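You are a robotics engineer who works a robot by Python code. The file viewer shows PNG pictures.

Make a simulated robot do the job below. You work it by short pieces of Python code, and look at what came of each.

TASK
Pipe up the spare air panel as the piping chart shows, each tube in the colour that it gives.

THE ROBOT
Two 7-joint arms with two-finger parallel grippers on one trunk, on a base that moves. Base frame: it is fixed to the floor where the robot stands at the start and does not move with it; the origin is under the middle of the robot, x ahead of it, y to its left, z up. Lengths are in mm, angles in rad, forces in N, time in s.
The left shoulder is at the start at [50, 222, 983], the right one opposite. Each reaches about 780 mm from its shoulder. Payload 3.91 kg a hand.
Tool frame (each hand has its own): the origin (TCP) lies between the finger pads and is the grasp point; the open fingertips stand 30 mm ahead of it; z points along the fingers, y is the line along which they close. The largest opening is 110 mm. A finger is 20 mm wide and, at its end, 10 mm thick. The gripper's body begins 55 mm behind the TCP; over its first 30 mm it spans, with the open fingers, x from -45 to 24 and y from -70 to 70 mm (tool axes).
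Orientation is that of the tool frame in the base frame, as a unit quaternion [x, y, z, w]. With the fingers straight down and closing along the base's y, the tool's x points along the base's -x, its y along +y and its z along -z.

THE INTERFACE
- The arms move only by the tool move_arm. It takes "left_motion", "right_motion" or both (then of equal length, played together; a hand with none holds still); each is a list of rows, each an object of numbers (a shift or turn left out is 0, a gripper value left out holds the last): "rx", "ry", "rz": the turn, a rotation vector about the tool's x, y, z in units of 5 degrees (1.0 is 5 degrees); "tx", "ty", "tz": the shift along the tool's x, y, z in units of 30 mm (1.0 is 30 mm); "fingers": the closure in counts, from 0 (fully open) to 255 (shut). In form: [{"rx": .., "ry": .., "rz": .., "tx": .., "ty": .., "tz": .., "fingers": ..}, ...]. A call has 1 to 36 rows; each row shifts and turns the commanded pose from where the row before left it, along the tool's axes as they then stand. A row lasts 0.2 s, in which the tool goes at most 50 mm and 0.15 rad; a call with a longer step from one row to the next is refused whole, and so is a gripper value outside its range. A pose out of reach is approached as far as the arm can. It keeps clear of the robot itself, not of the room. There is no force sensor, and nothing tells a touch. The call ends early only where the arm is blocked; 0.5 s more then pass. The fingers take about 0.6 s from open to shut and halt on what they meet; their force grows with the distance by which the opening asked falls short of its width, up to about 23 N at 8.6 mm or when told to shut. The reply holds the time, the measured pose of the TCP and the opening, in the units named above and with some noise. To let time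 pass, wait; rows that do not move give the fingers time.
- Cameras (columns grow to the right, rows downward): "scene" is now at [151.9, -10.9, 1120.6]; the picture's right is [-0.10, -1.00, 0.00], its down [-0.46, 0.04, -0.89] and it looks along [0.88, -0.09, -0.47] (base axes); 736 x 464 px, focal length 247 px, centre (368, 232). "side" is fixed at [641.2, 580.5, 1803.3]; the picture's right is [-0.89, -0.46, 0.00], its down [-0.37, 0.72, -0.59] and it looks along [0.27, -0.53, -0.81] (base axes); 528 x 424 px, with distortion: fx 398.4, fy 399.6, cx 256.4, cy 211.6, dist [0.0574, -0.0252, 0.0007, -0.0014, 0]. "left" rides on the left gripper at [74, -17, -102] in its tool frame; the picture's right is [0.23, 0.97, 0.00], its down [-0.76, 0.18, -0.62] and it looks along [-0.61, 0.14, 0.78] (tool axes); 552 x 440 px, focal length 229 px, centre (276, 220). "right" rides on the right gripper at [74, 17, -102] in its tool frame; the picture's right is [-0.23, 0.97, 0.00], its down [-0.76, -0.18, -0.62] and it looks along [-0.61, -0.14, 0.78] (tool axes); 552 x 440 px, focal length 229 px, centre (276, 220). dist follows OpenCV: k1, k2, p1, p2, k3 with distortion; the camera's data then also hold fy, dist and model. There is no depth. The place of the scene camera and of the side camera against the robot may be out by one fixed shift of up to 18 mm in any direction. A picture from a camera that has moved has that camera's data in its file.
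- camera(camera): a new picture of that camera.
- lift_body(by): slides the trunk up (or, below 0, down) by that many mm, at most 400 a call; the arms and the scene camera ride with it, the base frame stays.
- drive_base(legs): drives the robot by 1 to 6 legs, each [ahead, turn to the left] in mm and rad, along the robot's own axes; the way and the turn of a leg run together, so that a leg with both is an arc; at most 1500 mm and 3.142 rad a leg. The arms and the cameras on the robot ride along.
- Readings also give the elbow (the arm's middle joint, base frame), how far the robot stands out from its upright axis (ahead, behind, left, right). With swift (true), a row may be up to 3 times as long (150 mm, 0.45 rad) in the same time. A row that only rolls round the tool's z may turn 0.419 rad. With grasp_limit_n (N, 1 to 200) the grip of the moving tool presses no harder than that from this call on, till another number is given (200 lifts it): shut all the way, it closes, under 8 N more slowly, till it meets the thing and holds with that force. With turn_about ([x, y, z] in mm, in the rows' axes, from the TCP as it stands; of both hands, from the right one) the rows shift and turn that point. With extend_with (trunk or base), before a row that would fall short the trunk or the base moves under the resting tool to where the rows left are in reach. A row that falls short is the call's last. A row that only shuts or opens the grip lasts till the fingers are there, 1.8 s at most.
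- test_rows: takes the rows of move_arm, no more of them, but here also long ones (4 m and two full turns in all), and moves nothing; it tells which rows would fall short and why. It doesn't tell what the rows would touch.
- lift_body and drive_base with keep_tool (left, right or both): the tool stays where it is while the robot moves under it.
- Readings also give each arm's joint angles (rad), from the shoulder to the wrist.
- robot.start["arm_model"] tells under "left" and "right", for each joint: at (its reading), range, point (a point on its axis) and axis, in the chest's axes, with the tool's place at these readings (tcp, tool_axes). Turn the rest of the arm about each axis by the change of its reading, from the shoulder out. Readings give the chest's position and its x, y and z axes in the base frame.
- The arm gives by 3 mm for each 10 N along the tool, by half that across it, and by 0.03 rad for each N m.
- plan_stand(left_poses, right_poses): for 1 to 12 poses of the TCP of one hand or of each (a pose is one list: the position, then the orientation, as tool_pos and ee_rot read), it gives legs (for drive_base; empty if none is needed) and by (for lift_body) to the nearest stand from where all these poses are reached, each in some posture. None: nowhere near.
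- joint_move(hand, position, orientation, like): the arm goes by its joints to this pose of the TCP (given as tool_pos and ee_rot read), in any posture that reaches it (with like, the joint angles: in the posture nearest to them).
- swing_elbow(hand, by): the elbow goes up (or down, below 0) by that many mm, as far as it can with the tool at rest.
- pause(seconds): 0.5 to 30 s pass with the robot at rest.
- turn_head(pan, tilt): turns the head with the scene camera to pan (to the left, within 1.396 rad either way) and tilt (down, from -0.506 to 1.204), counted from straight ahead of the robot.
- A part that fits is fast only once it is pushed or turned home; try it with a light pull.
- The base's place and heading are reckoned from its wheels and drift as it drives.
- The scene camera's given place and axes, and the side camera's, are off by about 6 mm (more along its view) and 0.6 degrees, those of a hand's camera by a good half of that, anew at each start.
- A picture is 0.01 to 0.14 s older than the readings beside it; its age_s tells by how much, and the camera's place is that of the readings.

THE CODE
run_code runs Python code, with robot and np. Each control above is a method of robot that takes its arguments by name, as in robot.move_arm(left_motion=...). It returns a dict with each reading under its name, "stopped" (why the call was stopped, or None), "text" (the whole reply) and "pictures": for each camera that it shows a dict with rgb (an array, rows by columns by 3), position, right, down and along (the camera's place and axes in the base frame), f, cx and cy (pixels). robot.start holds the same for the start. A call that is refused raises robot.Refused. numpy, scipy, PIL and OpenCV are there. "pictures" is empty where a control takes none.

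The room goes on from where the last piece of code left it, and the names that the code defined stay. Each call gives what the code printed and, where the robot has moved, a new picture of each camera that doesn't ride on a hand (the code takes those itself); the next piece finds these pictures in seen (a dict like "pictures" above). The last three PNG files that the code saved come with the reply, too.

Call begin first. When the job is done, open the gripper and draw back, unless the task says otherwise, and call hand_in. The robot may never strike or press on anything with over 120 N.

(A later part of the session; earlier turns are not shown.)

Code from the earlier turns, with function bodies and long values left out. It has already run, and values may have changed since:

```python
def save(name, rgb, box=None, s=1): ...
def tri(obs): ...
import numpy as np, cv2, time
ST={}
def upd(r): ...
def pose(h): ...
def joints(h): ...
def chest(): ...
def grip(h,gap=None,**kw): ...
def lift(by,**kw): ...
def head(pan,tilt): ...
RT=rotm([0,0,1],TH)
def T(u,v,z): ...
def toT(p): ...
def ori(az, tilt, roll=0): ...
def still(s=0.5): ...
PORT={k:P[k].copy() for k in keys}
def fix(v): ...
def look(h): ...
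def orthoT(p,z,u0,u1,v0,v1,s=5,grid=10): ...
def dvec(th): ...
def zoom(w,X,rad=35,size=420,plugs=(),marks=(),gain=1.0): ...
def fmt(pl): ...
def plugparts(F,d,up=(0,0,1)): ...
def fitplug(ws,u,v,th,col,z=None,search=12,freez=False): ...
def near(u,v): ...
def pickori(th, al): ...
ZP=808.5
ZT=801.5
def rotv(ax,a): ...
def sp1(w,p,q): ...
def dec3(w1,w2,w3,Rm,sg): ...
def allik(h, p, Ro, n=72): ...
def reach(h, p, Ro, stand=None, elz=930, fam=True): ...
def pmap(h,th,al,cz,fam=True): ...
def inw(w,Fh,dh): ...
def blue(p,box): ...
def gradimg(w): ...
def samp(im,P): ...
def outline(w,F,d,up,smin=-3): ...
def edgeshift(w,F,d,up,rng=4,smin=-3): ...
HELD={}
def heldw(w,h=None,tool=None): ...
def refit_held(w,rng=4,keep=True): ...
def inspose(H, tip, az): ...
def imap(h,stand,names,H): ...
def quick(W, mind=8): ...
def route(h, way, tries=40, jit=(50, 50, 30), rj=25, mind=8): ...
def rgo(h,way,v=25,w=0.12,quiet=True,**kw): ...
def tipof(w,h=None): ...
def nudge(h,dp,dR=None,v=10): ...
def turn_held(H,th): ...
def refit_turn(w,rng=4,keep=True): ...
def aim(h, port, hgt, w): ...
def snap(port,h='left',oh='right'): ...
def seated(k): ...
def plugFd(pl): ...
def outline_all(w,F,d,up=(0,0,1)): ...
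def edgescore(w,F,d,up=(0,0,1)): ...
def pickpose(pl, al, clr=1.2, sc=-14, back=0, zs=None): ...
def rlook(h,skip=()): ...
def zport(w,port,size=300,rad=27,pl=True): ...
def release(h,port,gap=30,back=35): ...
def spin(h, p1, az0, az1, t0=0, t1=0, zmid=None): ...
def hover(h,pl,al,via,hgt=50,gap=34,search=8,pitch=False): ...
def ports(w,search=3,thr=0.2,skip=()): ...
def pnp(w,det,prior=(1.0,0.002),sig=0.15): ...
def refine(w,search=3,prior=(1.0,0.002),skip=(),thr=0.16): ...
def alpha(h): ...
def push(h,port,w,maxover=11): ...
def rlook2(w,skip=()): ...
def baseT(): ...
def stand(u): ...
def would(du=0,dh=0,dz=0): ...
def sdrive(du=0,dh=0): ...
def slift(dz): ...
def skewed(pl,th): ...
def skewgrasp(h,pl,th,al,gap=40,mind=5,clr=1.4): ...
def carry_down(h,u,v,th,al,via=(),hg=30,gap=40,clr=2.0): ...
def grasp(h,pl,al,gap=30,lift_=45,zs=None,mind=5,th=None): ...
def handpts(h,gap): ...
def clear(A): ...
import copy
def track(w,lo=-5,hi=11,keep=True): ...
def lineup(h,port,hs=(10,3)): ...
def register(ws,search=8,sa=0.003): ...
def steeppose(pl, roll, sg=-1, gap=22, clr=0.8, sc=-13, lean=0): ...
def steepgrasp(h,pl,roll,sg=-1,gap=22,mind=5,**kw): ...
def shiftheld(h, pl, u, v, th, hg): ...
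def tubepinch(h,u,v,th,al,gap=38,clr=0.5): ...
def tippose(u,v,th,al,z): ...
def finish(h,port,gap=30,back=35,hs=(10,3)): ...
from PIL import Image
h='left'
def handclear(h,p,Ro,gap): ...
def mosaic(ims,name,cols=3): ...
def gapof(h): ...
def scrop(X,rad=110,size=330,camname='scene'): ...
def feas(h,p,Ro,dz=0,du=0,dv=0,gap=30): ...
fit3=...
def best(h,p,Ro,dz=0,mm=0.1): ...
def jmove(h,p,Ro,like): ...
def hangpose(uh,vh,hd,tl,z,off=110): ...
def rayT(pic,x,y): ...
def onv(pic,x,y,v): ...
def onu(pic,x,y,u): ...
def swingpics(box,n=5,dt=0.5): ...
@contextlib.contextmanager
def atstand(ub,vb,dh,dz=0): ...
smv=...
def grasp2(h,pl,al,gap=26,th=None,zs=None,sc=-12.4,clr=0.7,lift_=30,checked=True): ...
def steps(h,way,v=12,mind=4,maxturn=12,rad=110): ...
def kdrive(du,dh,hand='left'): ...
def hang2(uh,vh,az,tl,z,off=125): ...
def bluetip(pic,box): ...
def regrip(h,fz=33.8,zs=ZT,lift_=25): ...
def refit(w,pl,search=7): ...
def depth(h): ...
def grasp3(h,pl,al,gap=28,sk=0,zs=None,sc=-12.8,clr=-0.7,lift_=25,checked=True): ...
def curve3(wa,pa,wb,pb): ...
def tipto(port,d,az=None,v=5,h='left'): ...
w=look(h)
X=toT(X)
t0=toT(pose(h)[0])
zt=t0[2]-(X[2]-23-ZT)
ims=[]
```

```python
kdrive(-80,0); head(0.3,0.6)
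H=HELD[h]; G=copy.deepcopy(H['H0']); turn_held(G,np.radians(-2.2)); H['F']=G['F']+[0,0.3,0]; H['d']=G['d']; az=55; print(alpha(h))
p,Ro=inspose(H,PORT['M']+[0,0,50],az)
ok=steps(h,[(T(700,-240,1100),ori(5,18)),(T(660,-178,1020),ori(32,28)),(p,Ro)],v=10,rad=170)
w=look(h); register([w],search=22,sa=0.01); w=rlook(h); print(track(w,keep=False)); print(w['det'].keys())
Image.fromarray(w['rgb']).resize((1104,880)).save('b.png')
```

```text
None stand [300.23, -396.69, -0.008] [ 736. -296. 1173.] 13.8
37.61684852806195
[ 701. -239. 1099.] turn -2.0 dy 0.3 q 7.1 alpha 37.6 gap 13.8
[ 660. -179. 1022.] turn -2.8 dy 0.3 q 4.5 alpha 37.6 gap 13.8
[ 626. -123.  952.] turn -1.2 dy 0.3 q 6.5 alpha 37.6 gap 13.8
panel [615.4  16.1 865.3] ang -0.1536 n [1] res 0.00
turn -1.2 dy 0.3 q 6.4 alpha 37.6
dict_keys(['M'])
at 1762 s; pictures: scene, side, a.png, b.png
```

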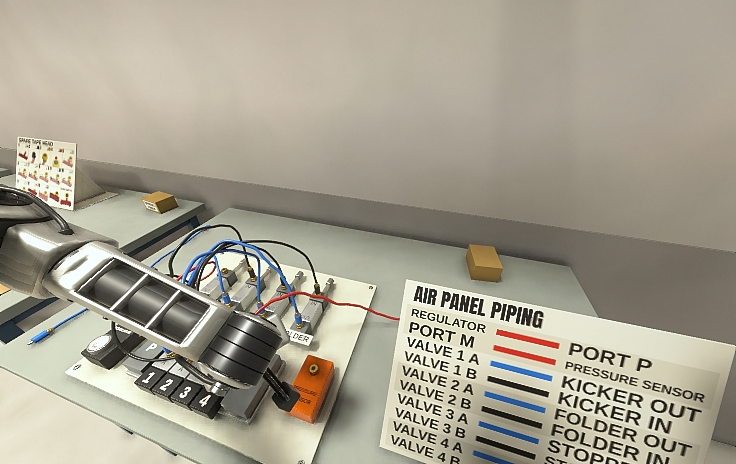

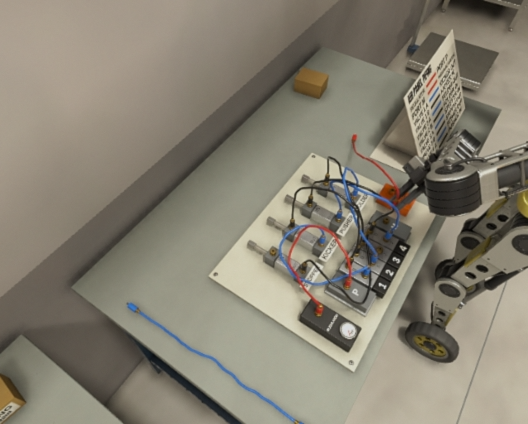

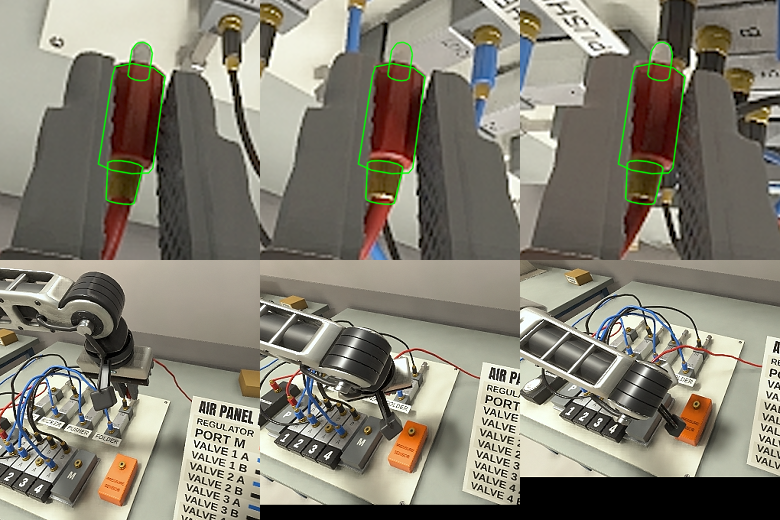

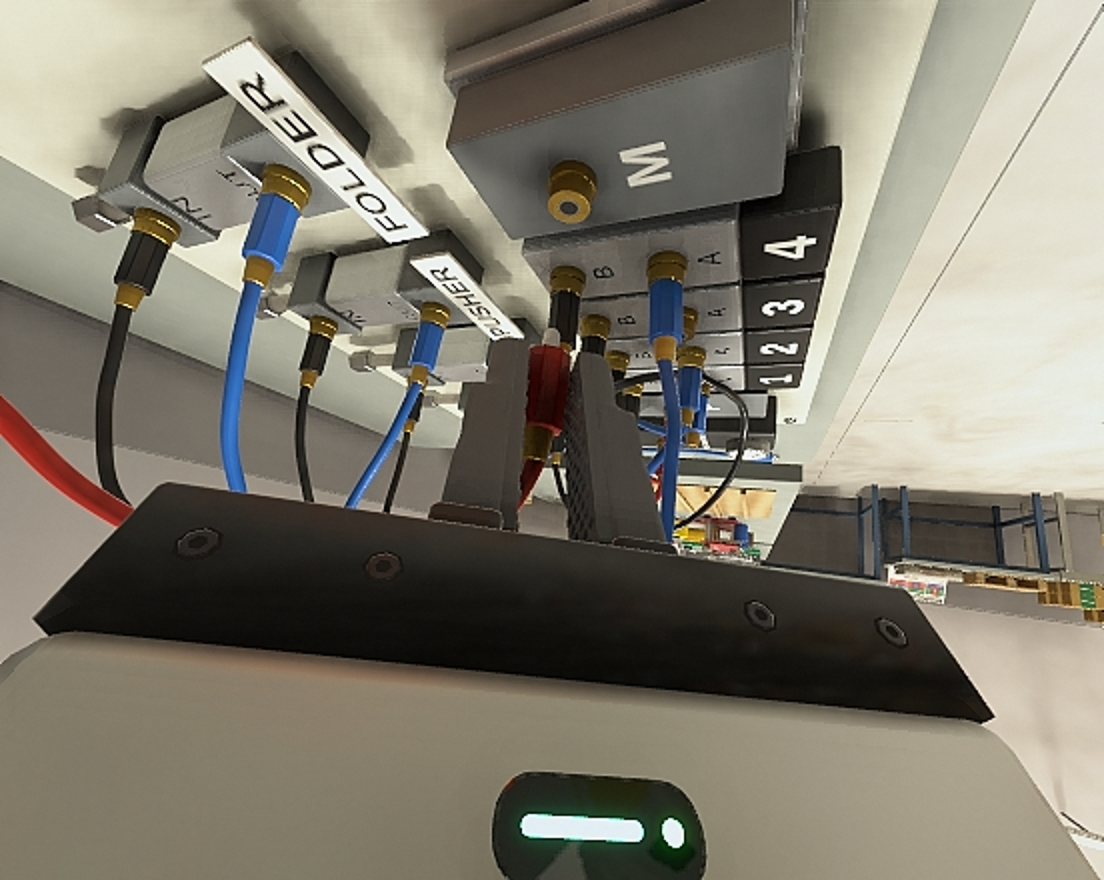

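```python
def multireg(h,port,hs=(50,35,22,12)):
    ws=[look(h)]
    for hg in hs[1:]:
        aim(h,port,hg,rlook(h)); still(); ws.append(look(h))
    for i in range(2): register(ws,search=5,sa=0.003)
    print([track(x,keep=False)[:18] for x in ws])
multireg(h,'M')
ok=finish('left','M',gap=28)
```

```text
panel [615.5  16.8 865.3] ang -0.1536 n [1, 1, 1, 1] res 0.21
panel [615.5  16.8 865.3] ang -0.1536 n [1, 1, 1, 1] res 0.21
['turn -1.2 dy 0.3 q', 'turn -0.5 dy 0.3 q', 'turn -0.5 dy 0.3 q', 'turn -2.0 dy 0.3 q']
hover [ 0.7 -0.   9.5] seen turn -2.0 dy 0.3 q 4.5 alpha 37.6 ports 1 True pnp [-0.6  0.3 -0.2]
hover [-0.4  0.8  3.2] seen turn -2.0 dy 0.3 q 4.4 alpha 37.6 ports 1 True pnp [ 0.3 -0.6 -0.5]
-6 [-0.1 -0.1 -4.6] 0 | -11 [-0.7 -0.3 -8.4] 0 | -15 [ 0.2  0.5 -9.5] 0 | press [ 0.4  0.6 -9.6] 0 | pull [ 0.   0.  -9.6] 0 | gap 13.8
OK
at 1778 s; pictures: scene, side, a.png
```

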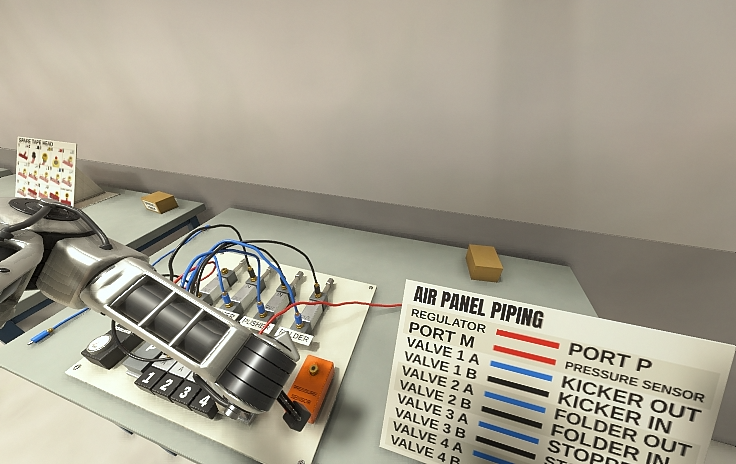

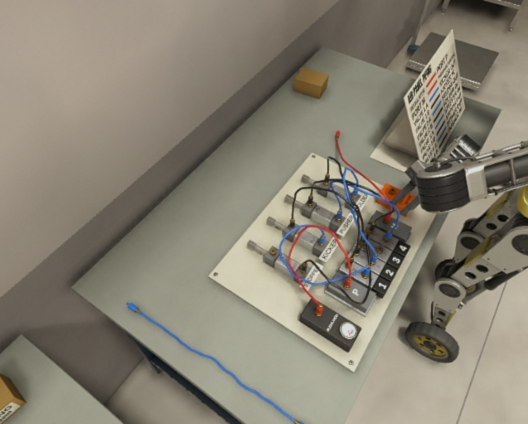

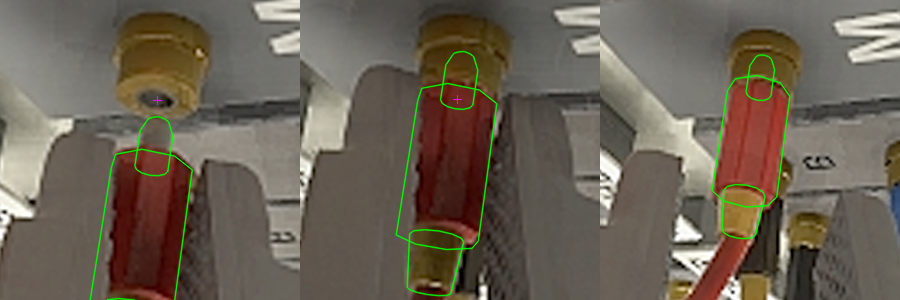

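```python
p,Ro=pose(h)
rgo(h,[(p+RT@np.array([-10,-35,45.]),ori(55,30),0),(T(660,-225,1080),ori(60,12),1),(T(750,-260,1130),ori(80,0),0)],v=18,jit=(15,15,10),rj=8)
stand(376); grip(h,60)
rgo(h,[(T(905,-345,1000),ori(115,-15),0)],v=22); still()
w=look(h)
Image.fromarray(w['rgb']).resize((828,660)).save('a.png')
save('b.png',orthoT(w,ZP,850,1030,-480,-300,4,10))
```

```text
base [326.9, -457.5, -0.155] None stands [500.0, 293.0, 462.0, 537.0]
stand [377.142, -403.125, -0.006]
at 1787 s; pictures: scene, side, a.png, b.png
```

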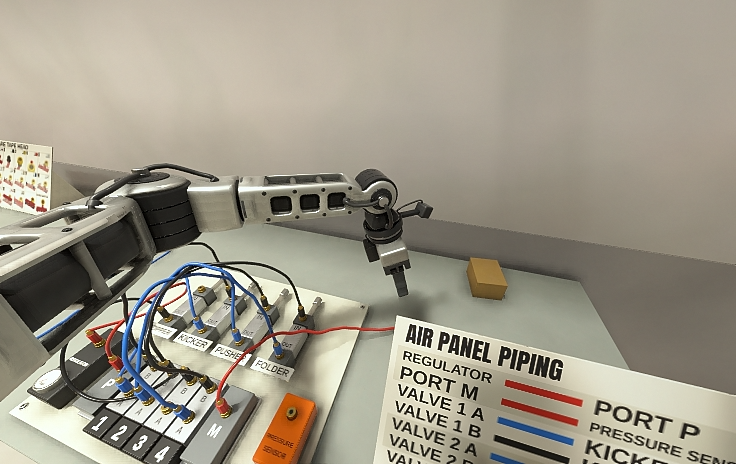

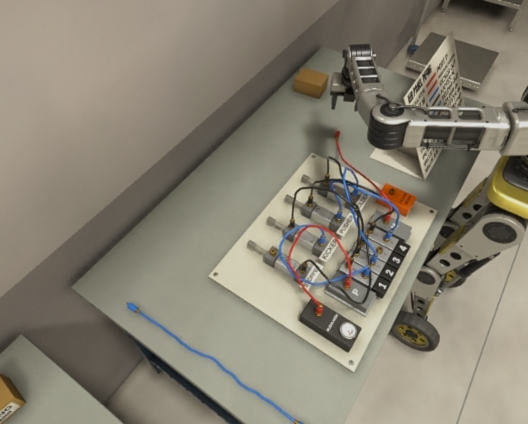

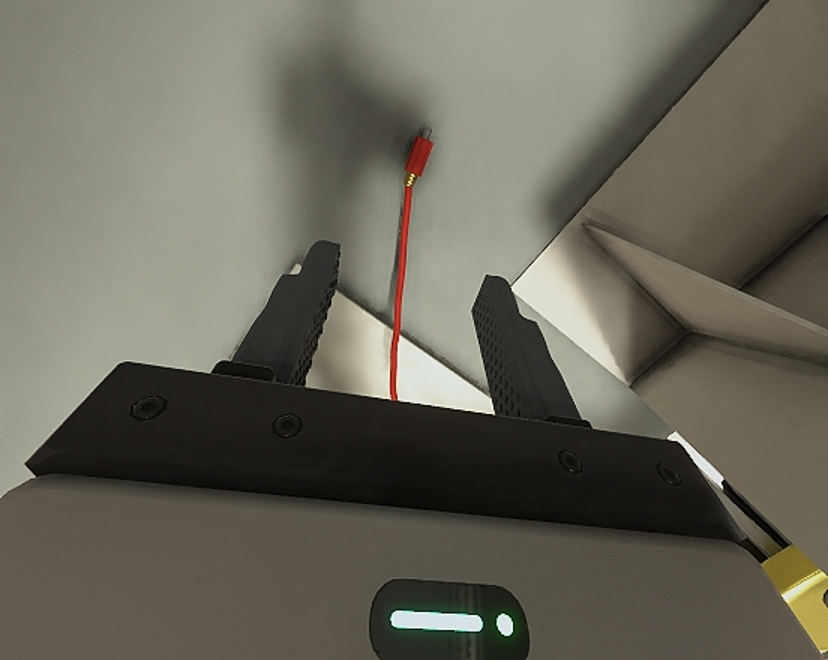

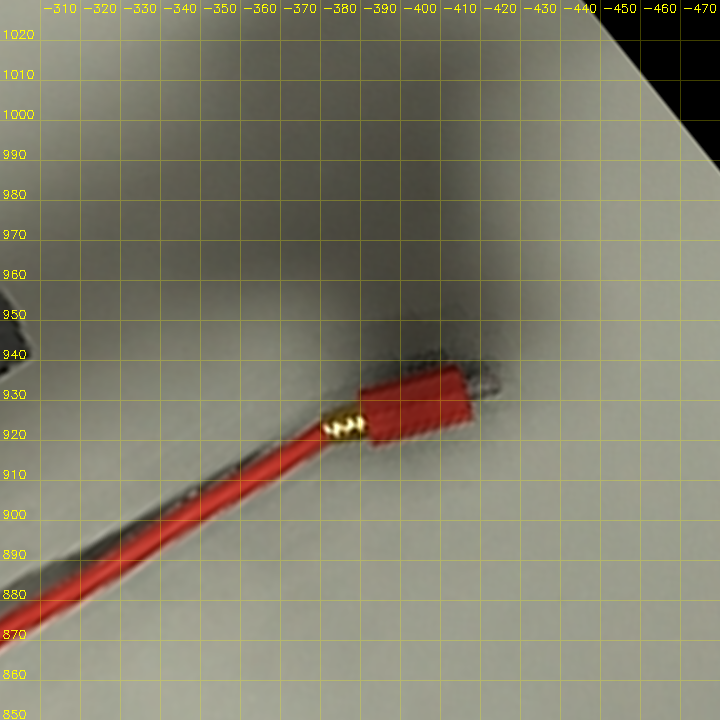

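```python
import inspect
print(baseT(), chest())
w=look(h) if True else None
print(type(w))
pl=fitplug([w],928.5,-404,-76,'red',search=5); pl=fit3([w],pl,pitch=False)
print(fmt(pl))
save('a.png',w['rgb'])
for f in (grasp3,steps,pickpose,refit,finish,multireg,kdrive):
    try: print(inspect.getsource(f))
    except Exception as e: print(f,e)
```

```text
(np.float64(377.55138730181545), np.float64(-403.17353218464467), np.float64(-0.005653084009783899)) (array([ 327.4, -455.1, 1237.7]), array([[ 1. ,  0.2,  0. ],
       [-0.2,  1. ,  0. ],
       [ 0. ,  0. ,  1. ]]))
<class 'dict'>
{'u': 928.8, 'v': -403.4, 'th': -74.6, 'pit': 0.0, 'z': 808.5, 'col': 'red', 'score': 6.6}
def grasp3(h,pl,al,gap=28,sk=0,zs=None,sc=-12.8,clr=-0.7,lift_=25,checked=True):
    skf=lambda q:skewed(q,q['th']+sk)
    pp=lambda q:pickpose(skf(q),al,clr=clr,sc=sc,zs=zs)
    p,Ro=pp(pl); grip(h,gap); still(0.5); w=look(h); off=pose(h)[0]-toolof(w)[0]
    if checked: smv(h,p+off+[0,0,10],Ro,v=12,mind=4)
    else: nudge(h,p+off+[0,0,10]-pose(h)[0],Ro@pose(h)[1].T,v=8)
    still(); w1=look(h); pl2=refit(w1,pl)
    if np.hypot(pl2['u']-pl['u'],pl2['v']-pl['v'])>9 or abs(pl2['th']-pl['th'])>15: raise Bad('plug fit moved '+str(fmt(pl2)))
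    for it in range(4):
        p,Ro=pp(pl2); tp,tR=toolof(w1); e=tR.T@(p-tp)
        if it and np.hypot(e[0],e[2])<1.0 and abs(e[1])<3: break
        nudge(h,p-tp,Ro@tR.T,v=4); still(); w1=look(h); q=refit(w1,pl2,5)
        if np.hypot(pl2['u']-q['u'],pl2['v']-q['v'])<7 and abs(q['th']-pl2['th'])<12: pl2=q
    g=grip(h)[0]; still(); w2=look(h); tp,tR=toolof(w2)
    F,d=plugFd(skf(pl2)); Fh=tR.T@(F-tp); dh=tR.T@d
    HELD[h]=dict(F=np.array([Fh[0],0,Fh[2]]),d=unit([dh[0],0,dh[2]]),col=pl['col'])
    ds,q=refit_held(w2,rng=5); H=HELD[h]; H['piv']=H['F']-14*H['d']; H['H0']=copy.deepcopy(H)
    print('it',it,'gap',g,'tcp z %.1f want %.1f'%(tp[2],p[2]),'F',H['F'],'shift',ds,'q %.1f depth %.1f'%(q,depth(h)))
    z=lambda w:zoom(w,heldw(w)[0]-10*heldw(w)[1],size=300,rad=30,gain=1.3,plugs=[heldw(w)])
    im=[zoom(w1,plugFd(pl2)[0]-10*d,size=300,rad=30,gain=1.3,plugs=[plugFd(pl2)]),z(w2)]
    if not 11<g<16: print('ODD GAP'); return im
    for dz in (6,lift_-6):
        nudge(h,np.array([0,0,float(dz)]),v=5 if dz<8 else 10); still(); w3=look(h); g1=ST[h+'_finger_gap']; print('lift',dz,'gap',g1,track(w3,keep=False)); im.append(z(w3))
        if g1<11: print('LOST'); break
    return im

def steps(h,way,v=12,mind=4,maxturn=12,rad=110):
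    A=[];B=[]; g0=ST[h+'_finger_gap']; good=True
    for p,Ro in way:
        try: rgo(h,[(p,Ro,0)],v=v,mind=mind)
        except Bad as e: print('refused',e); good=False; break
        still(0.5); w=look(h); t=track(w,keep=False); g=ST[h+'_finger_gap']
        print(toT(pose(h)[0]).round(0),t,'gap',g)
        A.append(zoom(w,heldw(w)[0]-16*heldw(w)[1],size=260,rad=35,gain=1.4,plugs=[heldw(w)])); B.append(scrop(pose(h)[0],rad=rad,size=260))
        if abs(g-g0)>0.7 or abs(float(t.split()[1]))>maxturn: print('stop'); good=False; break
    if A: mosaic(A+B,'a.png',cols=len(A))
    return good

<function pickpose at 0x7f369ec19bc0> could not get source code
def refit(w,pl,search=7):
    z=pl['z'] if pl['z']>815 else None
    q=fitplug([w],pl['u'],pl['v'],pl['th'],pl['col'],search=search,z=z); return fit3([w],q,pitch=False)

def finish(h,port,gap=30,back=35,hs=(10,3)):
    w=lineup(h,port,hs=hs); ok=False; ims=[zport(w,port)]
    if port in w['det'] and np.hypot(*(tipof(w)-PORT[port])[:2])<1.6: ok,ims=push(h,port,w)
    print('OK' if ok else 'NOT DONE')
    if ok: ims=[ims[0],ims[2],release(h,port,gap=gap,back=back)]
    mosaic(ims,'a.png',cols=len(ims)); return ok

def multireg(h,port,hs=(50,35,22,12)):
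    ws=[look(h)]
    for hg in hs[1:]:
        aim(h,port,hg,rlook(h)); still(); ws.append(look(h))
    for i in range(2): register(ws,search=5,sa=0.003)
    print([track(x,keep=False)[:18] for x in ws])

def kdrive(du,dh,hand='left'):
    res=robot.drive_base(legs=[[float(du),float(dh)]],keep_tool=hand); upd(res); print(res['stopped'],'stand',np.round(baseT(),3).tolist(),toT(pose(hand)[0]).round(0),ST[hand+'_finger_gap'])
at 1787 s; pictures: a.png
```

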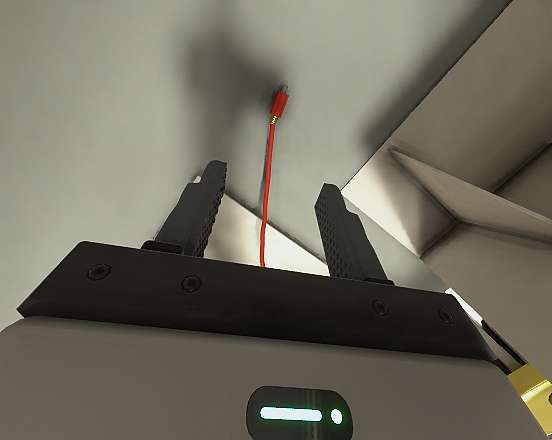

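```python
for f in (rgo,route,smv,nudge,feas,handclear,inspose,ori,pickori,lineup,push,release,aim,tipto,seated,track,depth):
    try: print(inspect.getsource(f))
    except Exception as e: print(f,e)
p,Ro=pickpose(pl,38,sc=-12.8,clr=-0.7)
print(toT(p),feas(h,p,Ro),feas(h,p+[0,0,40],Ro))
s=robot.camera(camera='scene')['pictures']['scene']; save('b.png',s['rgb'])
s2=robot.camera(camera='side')['pictures']['side']; save('c.png',s2['rgb'])
```

```text
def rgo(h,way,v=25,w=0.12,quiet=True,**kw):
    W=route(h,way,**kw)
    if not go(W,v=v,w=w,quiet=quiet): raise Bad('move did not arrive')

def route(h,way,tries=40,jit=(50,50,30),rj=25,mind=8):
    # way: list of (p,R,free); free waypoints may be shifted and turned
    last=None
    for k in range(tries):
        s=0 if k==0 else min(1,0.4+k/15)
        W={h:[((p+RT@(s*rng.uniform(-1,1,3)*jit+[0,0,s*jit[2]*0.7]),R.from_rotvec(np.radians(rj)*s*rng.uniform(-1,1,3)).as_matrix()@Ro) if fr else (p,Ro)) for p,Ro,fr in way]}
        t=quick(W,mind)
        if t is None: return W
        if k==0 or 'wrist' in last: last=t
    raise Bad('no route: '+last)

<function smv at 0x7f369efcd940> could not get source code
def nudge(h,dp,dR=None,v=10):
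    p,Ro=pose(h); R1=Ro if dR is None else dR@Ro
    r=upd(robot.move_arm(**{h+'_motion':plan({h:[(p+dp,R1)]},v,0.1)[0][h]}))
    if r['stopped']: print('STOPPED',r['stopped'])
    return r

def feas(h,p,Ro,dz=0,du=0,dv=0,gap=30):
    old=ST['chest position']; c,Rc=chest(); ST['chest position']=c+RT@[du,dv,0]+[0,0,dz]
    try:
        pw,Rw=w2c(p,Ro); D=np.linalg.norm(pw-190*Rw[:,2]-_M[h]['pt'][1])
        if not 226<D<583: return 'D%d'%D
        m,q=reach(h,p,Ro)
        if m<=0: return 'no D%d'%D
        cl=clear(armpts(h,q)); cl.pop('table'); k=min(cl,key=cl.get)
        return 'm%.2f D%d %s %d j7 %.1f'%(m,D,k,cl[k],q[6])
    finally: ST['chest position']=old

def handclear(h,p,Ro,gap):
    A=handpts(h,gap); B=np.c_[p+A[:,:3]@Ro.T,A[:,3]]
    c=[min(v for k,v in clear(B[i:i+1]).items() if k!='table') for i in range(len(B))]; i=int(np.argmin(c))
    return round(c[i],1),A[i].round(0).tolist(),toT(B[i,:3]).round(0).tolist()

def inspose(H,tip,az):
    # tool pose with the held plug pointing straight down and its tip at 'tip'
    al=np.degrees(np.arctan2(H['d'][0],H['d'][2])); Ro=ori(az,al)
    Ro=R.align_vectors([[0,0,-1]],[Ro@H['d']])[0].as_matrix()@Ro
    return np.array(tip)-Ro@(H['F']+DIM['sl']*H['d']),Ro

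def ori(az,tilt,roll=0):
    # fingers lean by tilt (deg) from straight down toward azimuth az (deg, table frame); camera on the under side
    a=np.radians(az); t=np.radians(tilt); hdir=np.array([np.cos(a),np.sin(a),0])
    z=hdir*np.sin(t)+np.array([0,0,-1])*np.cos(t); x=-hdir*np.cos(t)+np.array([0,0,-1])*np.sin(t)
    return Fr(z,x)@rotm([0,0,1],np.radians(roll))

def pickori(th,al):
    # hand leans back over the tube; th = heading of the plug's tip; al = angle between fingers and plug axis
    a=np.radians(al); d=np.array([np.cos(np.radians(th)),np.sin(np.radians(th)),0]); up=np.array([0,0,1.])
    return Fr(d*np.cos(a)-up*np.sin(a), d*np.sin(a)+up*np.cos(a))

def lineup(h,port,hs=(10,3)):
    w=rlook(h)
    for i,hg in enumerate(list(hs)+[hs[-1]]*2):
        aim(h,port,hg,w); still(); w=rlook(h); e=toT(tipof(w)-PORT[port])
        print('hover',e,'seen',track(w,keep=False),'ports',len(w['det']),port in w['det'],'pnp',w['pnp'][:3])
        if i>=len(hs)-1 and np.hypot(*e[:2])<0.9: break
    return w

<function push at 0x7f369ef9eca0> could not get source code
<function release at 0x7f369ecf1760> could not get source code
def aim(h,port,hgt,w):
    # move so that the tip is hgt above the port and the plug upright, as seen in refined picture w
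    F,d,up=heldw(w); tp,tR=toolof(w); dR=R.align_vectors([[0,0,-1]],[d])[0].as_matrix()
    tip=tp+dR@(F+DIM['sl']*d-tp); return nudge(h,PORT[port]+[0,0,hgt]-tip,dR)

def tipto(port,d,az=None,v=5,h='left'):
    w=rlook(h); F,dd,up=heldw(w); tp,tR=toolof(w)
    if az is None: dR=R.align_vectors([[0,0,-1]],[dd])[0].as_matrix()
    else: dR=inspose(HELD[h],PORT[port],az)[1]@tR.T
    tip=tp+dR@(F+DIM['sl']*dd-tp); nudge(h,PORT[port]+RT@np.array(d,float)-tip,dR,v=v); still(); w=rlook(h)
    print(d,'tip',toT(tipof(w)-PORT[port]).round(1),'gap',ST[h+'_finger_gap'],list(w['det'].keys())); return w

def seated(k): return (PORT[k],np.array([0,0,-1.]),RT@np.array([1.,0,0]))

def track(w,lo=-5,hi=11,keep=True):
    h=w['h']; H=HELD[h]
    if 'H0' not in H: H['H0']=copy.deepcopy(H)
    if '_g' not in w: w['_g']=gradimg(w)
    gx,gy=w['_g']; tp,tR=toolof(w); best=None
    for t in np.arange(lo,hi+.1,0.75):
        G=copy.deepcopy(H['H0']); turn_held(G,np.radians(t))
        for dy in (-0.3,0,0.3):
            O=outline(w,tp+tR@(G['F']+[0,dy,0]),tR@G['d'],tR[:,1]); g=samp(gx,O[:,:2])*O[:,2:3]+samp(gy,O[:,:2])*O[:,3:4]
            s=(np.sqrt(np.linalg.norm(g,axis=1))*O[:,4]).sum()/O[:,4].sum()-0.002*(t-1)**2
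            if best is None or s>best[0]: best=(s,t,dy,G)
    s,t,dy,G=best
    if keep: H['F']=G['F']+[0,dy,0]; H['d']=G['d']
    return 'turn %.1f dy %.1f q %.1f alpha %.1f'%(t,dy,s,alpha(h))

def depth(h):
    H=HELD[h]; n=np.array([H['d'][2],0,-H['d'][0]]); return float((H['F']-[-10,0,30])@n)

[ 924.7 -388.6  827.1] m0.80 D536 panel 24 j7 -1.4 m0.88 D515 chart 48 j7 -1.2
at 1787 s; pictures: b.png, c.png
```

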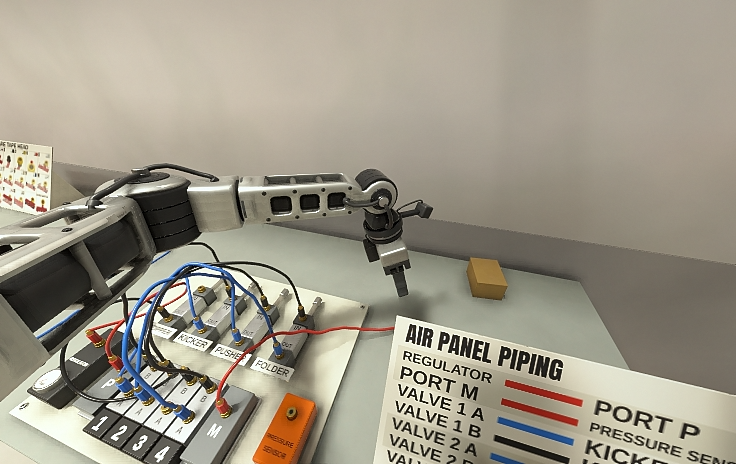

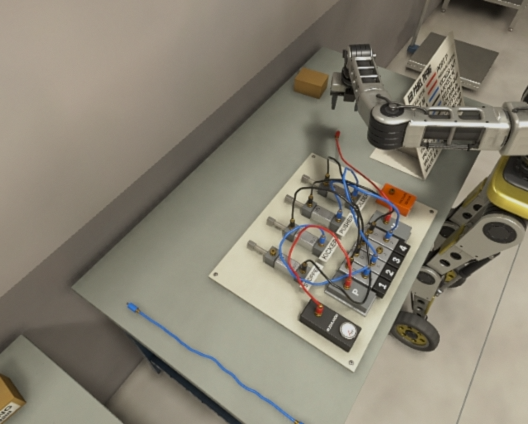

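```python
p,Ro=pickpose(pl,38,sc=-12.8,clr=-0.7)
print(handclear(h,p,Ro,30))
grip(h,30)
rgo(h,[(T(915,-365,950),ori(108,-35),1),(p+[0,0,40],Ro,0)],v=22)
still(); w=look(h); pl=refit(w,pl); print(fmt(pl))
mosaic([zoom(w,plugFd(pl)[0]-10*plugFd(pl)[1],size=400,rad=40,gain=1.3,plugs=[plugFd(pl)]),scrop(pose(h)[0],rad=160,size=400)],'a.png',cols=2); save('b.png',w['rgb'])
```

```text
(np.float64(24.8), [-45.0, -72.0, -70.0, 0.0], [972.0, -290.0, 835.0])
{'u': 929.0, 'v': -403.8, 'th': -75.5, 'pit': 0.0, 'z': 808.5, 'col': 'red', 'score': 5.2}
at 1790 s; pictures: scene, side, a.png, b.png
```

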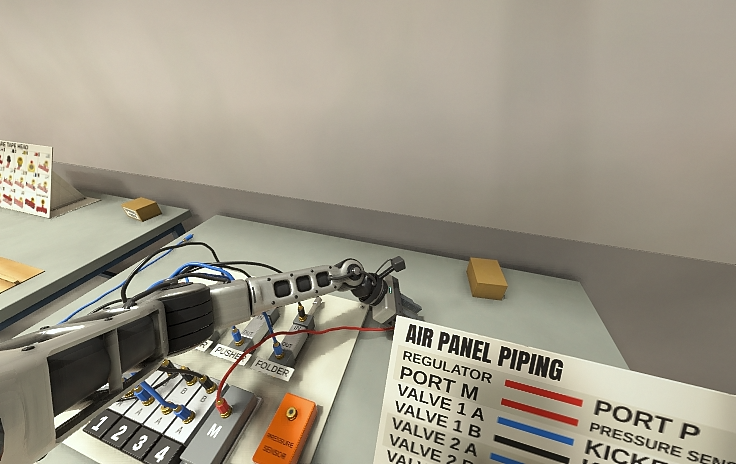

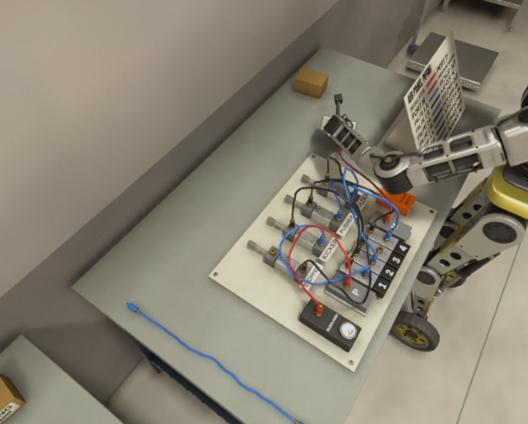

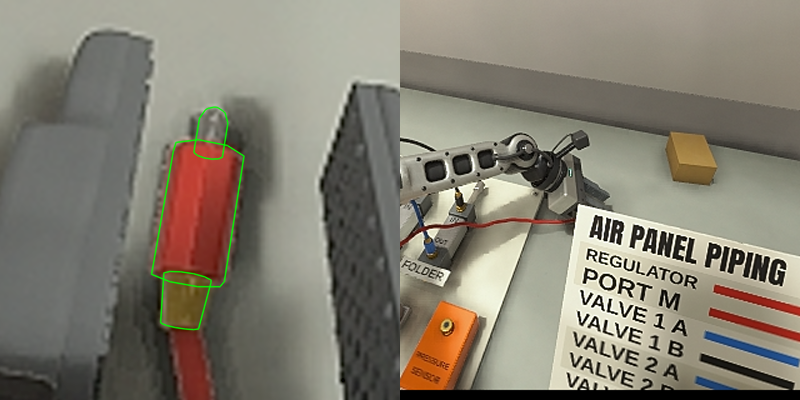

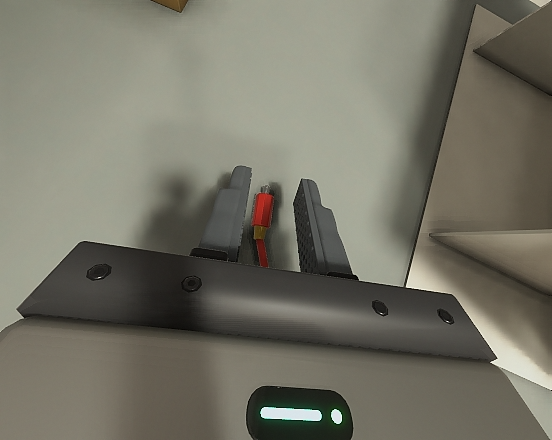

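```python
print([k for k in ST.keys()])
print(toT(np.array(ST['left_elbow'])) if 'left_elbow' in ST else None, joints(h))
```

```text
['stopped', 'clock', 'left_tool_pos', 'left_ee_rot', 'left_finger_gap', 'left_joint angles', 'left_elbow', 'right_tool_pos', 'right_ee_rot', 'right_finger_gap', 'right_joint angles', 'right_elbow', 'trunk travel left (down, up)', 'robot x, y, heading', 'stands out', 'chest position', 'chest axes', 'head pan, tilt', "left joints allow a turn about the tool's z of", 'taken', "right joints allow a turn about the tool's z of", 'right hand out of reach, approached as far as the arm can', 'stopped in leg 1', 'left hand out of reach, approached as far as the arm can']
[ 663.2  -83.4 1070.3] [ 0.9  0.5 -1.3  1.1 -1.3  0.7 -1.1]
at 1790 s; pictures: none, as the robot has not moved
```

```python
res=upd(robot.swing_elbow(hand=h,by=70)); print(res['stopped'],toT(np.array(ST['left_elbow'])),joints(h))
still(); w=look(h); pl=refit(w,pl); print(fmt(pl))
ims=grasp3(h,pl,38); mosaic(ims,'a.png',cols=len(ims)); print(toT(np.array(ST['left_elbow'])),joints(h))
```

```text
None [ 698.3  -81.9 1138.4] [ 1.2  0.5 -1.9  1.1 -0.5  0.4 -1.5]
{'u': 928.7, 'v': -403.9, 'th': -75.2, 'pit': 0.0, 'z': 808.5, 'col': 'red', 'score': 5.6}
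it 1 gap 13.7 tcp z 827.0 want 827.1 F [ 3.2  0.4 34. ] shift [-0.4  0.4] q 5.3 depth 7.9
lift 6 gap 13.7 turn -1.2 dy 0.0 q 5.3 alpha 38.3
lift 19 gap 13.7 turn -1.2 dy 0.0 q 6.1 alpha 38.3
[ 699.4  -89.3 1128.7] [ 1.2  0.4 -1.9  1.1 -0.5  0.4 -1.5]
at 1800 s; pictures: scene, side, a.png
```

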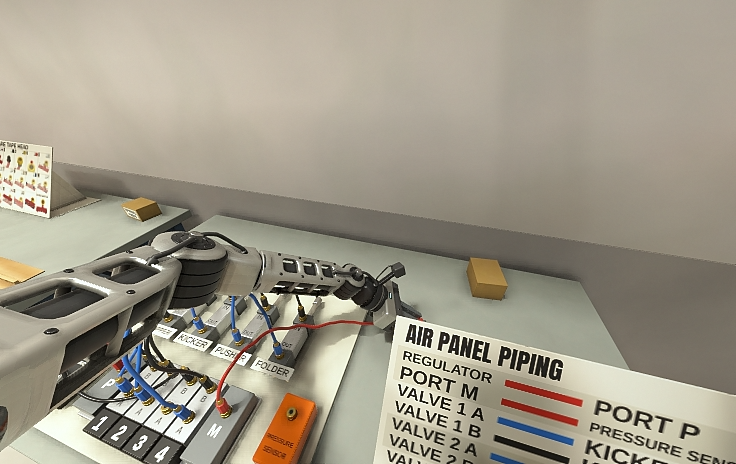

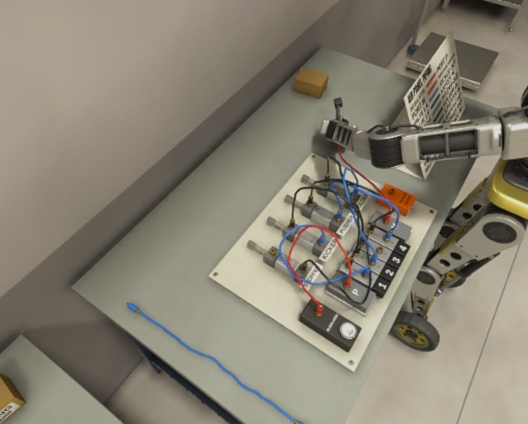

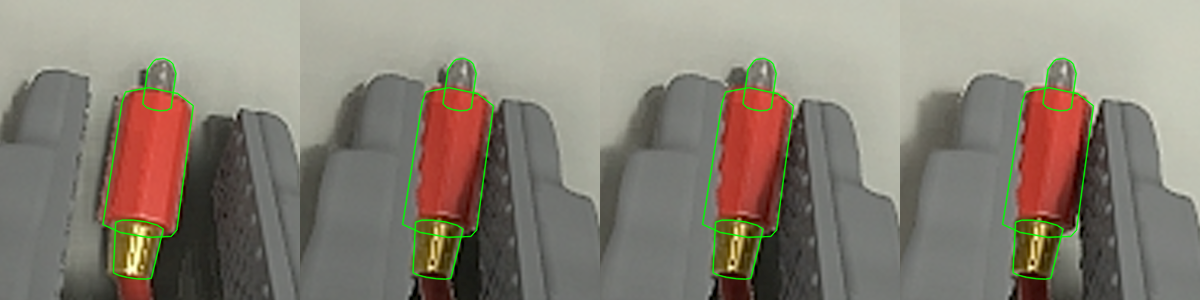

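```python
print(toT(PORT['M']),toT(PORT['SENS']),toT(pose(h)[0]))
way=[(T(912,-370,895),ori(100,-28)),(T(895,-345,930),ori(90,0)),(T(865,-315,960),ori(70,22)),(T(820,-285,985),ori(50,36)),(T(760,-250,990),ori(30,38))]
for p,Ro in way: print(feas(h,p,Ro),'|',feas(h,p,Ro,du=-80),handclear(h,p,Ro,14))
for az in (-20,0,20,40):
    for du in (0,-80,-160):
        p,Ro=inspose(HELD[h],PORT['SENS'],az); print(az,du,feas(h,p,Ro,du=du),'|',feas(h,p+[0,0,50],Ro,du=du),handclear(h,p-[0,0,12],Ro,30))
```

```text
[ 637.2 -106.3  865.3] [ 664.3 -217.1  865.3] [ 923.4 -389.2  851.3]
m0.86 D498 chart 45 j7 -0.7 | m0.55 D572 chart 45 j7 -1.1 (np.float64(46.0), [24.0, 72.0, -105.0, 0.0], [836.0, -355.0, 999.0])
m0.71 D495 chart 33 j7 -0.6 | m0.46 D570 chart 33 j7 -1.0 (np.float64(33.1), [24.0, 72.0, -55.0, 0.0], [823.0, -369.0, 985.0])
m0.54 D456 chart 5 j7 -0.6 | m0.53 D528 chart 5 j7 -0.9 (np.float64(5.5), [24.0, 72.0, -105.0, 0.0], [776.0, -348.0, 1048.0])
m0.42 D371 chart -49 j7 -0.6 | m0.49 D440 chart -49 j7 -0.9 (np.float64(-49.5), [80.0, -17.0, -112.0, 24.0], [749.0, -396.0, 1029.0])
m0.18 D268 chart 4 j7 -0.8 | m0.46 D336 chart 4 j7 -1.0 (np.float64(4.6), [24.0, -72.0, -85.0, 0.0], [734.0, -348.0, 1042.0])
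-20 0 D209 | D166 (np.float64(22.4), [24.0, 72.0, -55.0, 0.0], [622.0, -125.0, 920.0])
-20 -80 m0.05 D256 plugs 32 j7 -2.9 | D223 (np.float64(22.4), [24.0, 72.0, -55.0, 0.0], [622.0, -125.0, 920.0])
-20 -160 m0.19 D316 plugs 32 j7 -2.5 | m0.27 D290 plugs 81 j7 -2.7 (np.float64(22.4), [24.0, 72.0, -55.0, 0.0], [622.0, -125.0, 920.0])
0 0 D206 | D163 (np.float64(46.9), [80.0, -17.0, -112.0, 24.0], [514.0, -234.0, 930.0])
0 -80 no D251 | D217 (np.float64(46.9), [80.0, -17.0, -112.0, 24.0], [514.0, -234.0, 930.0])
0 -160 m0.03 D311 plugs 56 j7 -1.3 | m0.18 D284 chart 64 j7 -1.3 (np.float64(46.9), [80.0, -17.0, -112.0, 24.0], [514.0, -234.0, 930.0])
20 0 D221 | D181 (np.float64(40.1), [24.0, -72.0, -55.0, 0.0], [622.0, -309.0, 920.0])
20 -80 m0.18 D266 chart 40 j7 -2.7 | m0.06 D234 chart 56 j7 -0.8 (np.float64(40.1), [24.0, -72.0, -55.0, 0.0], [622.0, -309.0, 920.0])
20 -160 m0.24 D325 chart 40 j7 -0.9 | m0.31 D299 chart 56 j7 -1.1 (np.float64(40.1), [24.0, -72.0, -55.0, 0.0], [622.0, -309.0, 920.0])
40 0 m0.11 D248 chart 26 j7 -0.1 | D214 (np.float64(25.9), [24.0, -72.0, -70.0, 0.0], [649.0, -324.0, 932.0])
40 -80 m0.29 D296 chart 26 j7 -0.5 | m0.18 D267 chart 34 j7 -0.5 (np.float64(25.9), [24.0, -72.0, -70.0, 0.0], [649.0, -324.0, 932.0])
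40 -160 m0.44 D355 chart 25 j7 -0.7 | m0.43 D332 chart 34 j7 -0.7 (np.float64(25.9), [24.0, -72.0, -70.0, 0.0], [649.0, -324.0, 932.0])
at 1800 s; pictures: none, as the robot has not moved
```

```python
for k in PORT: print(k,toT(PORT[k]).round(0),end='; ')
print()
way=[(T(912,-370,895),ori(100,-28)),(T(900,-345,930),ori(85,-5)),(T(890,-305,960),ori(50,5)),(T(860,-270,985),ori(20,20)),(T(800,-250,995),ori(10,35)),(T(720,-235,990),ori(12,38)),(T(665,-225,960),ori(20,38))]
for p,Ro in way: print(feas(h,p,Ro),'|',feas(h,p,Ro,du=-80),'|',feas(h,p,Ro,du=-170),handclear(h,p,Ro,14))
```

```text
REG [672. 243. 865.]; P [644. 139. 865.]; M [ 637. -106.  865.]; SENS [ 664. -217.  865.]; 1A [617.  84. 865.]; 1B [665.  83. 865.]; 2A [616.  39. 865.]; 2B [664.  38. 865.]; 3A [615.  -6. 865.]; 3B [663.  -7. 865.]; 4A [614. -51. 865.]; 4B [662. -52. 865.]; STOP_OUT [759. 161. 865.]; STOP_IN [854. 158. 865.]; KICK_OUT [757.  61. 865.]; KICK_IN [852.  58. 865.]; PUSH_OUT [754. -39. 865.]; PUSH_IN [849. -42. 865.]; FOLD_OUT [ 751. -139.  865.]; FOLD_IN [ 846. -142.  865.]; 
m0.86 D498 chart 45 j7 -0.7 | m0.55 D572 chart 45 j7 -1.1 | D657 (np.float64(46.0), [24.0, 72.0, -105.0, 0.0], [836.0, -355.0, 999.0])
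m0.75 D496 chart 36 j7 -0.7 | m0.47 D572 chart 36 j7 -1.1 | D658 (np.float64(36.4), [24.0, 72.0, -55.0, 0.0], [827.0, -358.0, 987.0])
m0.70 D466 chart 32 j7 -1.2 | m0.63 D542 chart 32 j7 -1.5 | D629 (np.float64(32.1), [80.0, -17.0, -112.0, 24.0], [846.0, -384.0, 1065.0])
m0.65 D381 chart 4 j7 -1.4 | m0.71 D457 chart 4 j7 -1.7 | m0.68 D544 chart 4 j7 -2.1 (np.float64(4.4), [80.0, -17.0, -112.0, 24.0], [759.0, -325.0, 1063.0])
m0.23 D279 chart 17 j7 -1.3 | m0.53 D353 chart 17 j7 -1.4 | m0.67 D439 chart 17 j7 -1.7 (np.float64(17.8), [24.0, -72.0, -105.0, 0.0], [734.0, -335.0, 1067.0])
D205 | m0.21 D274 chart 34 j7 -1.2 | m0.49 D357 chart 34 j7 -1.4 (np.float64(34.8), [24.0, -72.0, -55.0, 0.0], [683.0, -316.0, 1019.0])
D188 | m0.10 D245 chart 52 j7 -0.9 | m0.39 D322 chart 52 j7 -1.1 (np.float64(52.2), [24.0, -72.0, -55.0, 0.0], [640.0, -311.0, 989.0])
at 1800 s; pictures: none, as the robot has not moved
```

```python
way=[(T(912,-370,895),ori(100,-28)),(T(900,-345,930),ori(85,-5)),(T(892,-298,960),ori(50,3)),(T(875,-245,990),ori(15,15)),(T(810,-225,1005),ori(5,33))]
for p,Ro in way: print(feas(h,p,Ro),handclear(h,p,Ro,14))
steps(h,way,v=14,rad=170)
```

```text
m0.86 D498 chart 45 j7 -0.7 (np.float64(46.0), [24.0, 72.0, -105.0, 0.0], [836.0, -355.0, 999.0])
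m0.75 D496 chart 36 j7 -0.7 (np.float64(36.4), [24.0, 72.0, -55.0, 0.0], [827.0, -358.0, 987.0])
m0.70 D469 chart 36 j7 -1.3 (np.float64(36.2), [80.0, -17.0, -112.0, 24.0], [850.0, -375.0, 1068.0])
m0.72 D399 chart 40 j7 -1.7 (np.float64(40.8), [80.0, -17.0, -112.0, 24.0], [777.0, -289.0, 1077.0])
m0.23 D281 chart 49 j7 -1.5 (np.float64(49.3), [24.0, -72.0, -105.0, 0.0], [739.0, -303.0, 1080.0])
[ 911. -369.  896.] turn -3.5 dy -0.3 q 1.9 alpha 38.3 gap 0.0
stop
at 1802 s; pictures: scene, side, a.png
```

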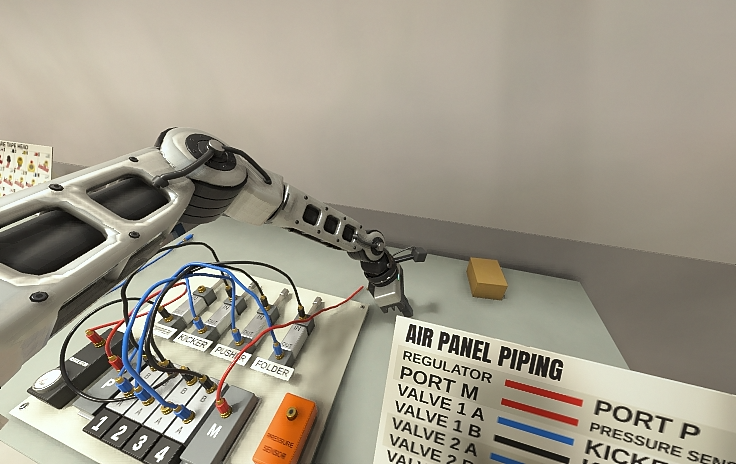

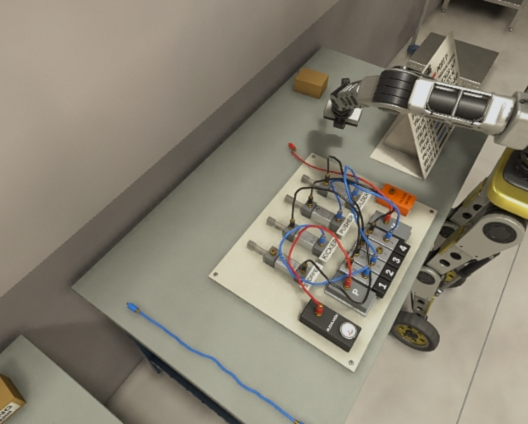

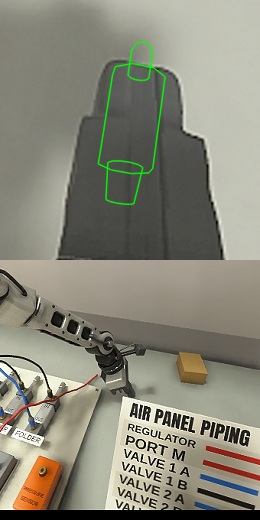

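```python
MISHAP=globals().get('MISHAP',[]); MISHAP.append('red plug slipped from ~9cm at 1802')
grip(h,60)
rgo(h,[(T(950,-300,1010),ori(120,-15),0)],v=22); still(); w=look(h); save('b.png',w['rgb'])
save('a.png',orthoT(w,808,800,1150,-420,-120,2.5,50))
```

```text
at 1807 s; pictures: scene, side, b.png, a.png
```

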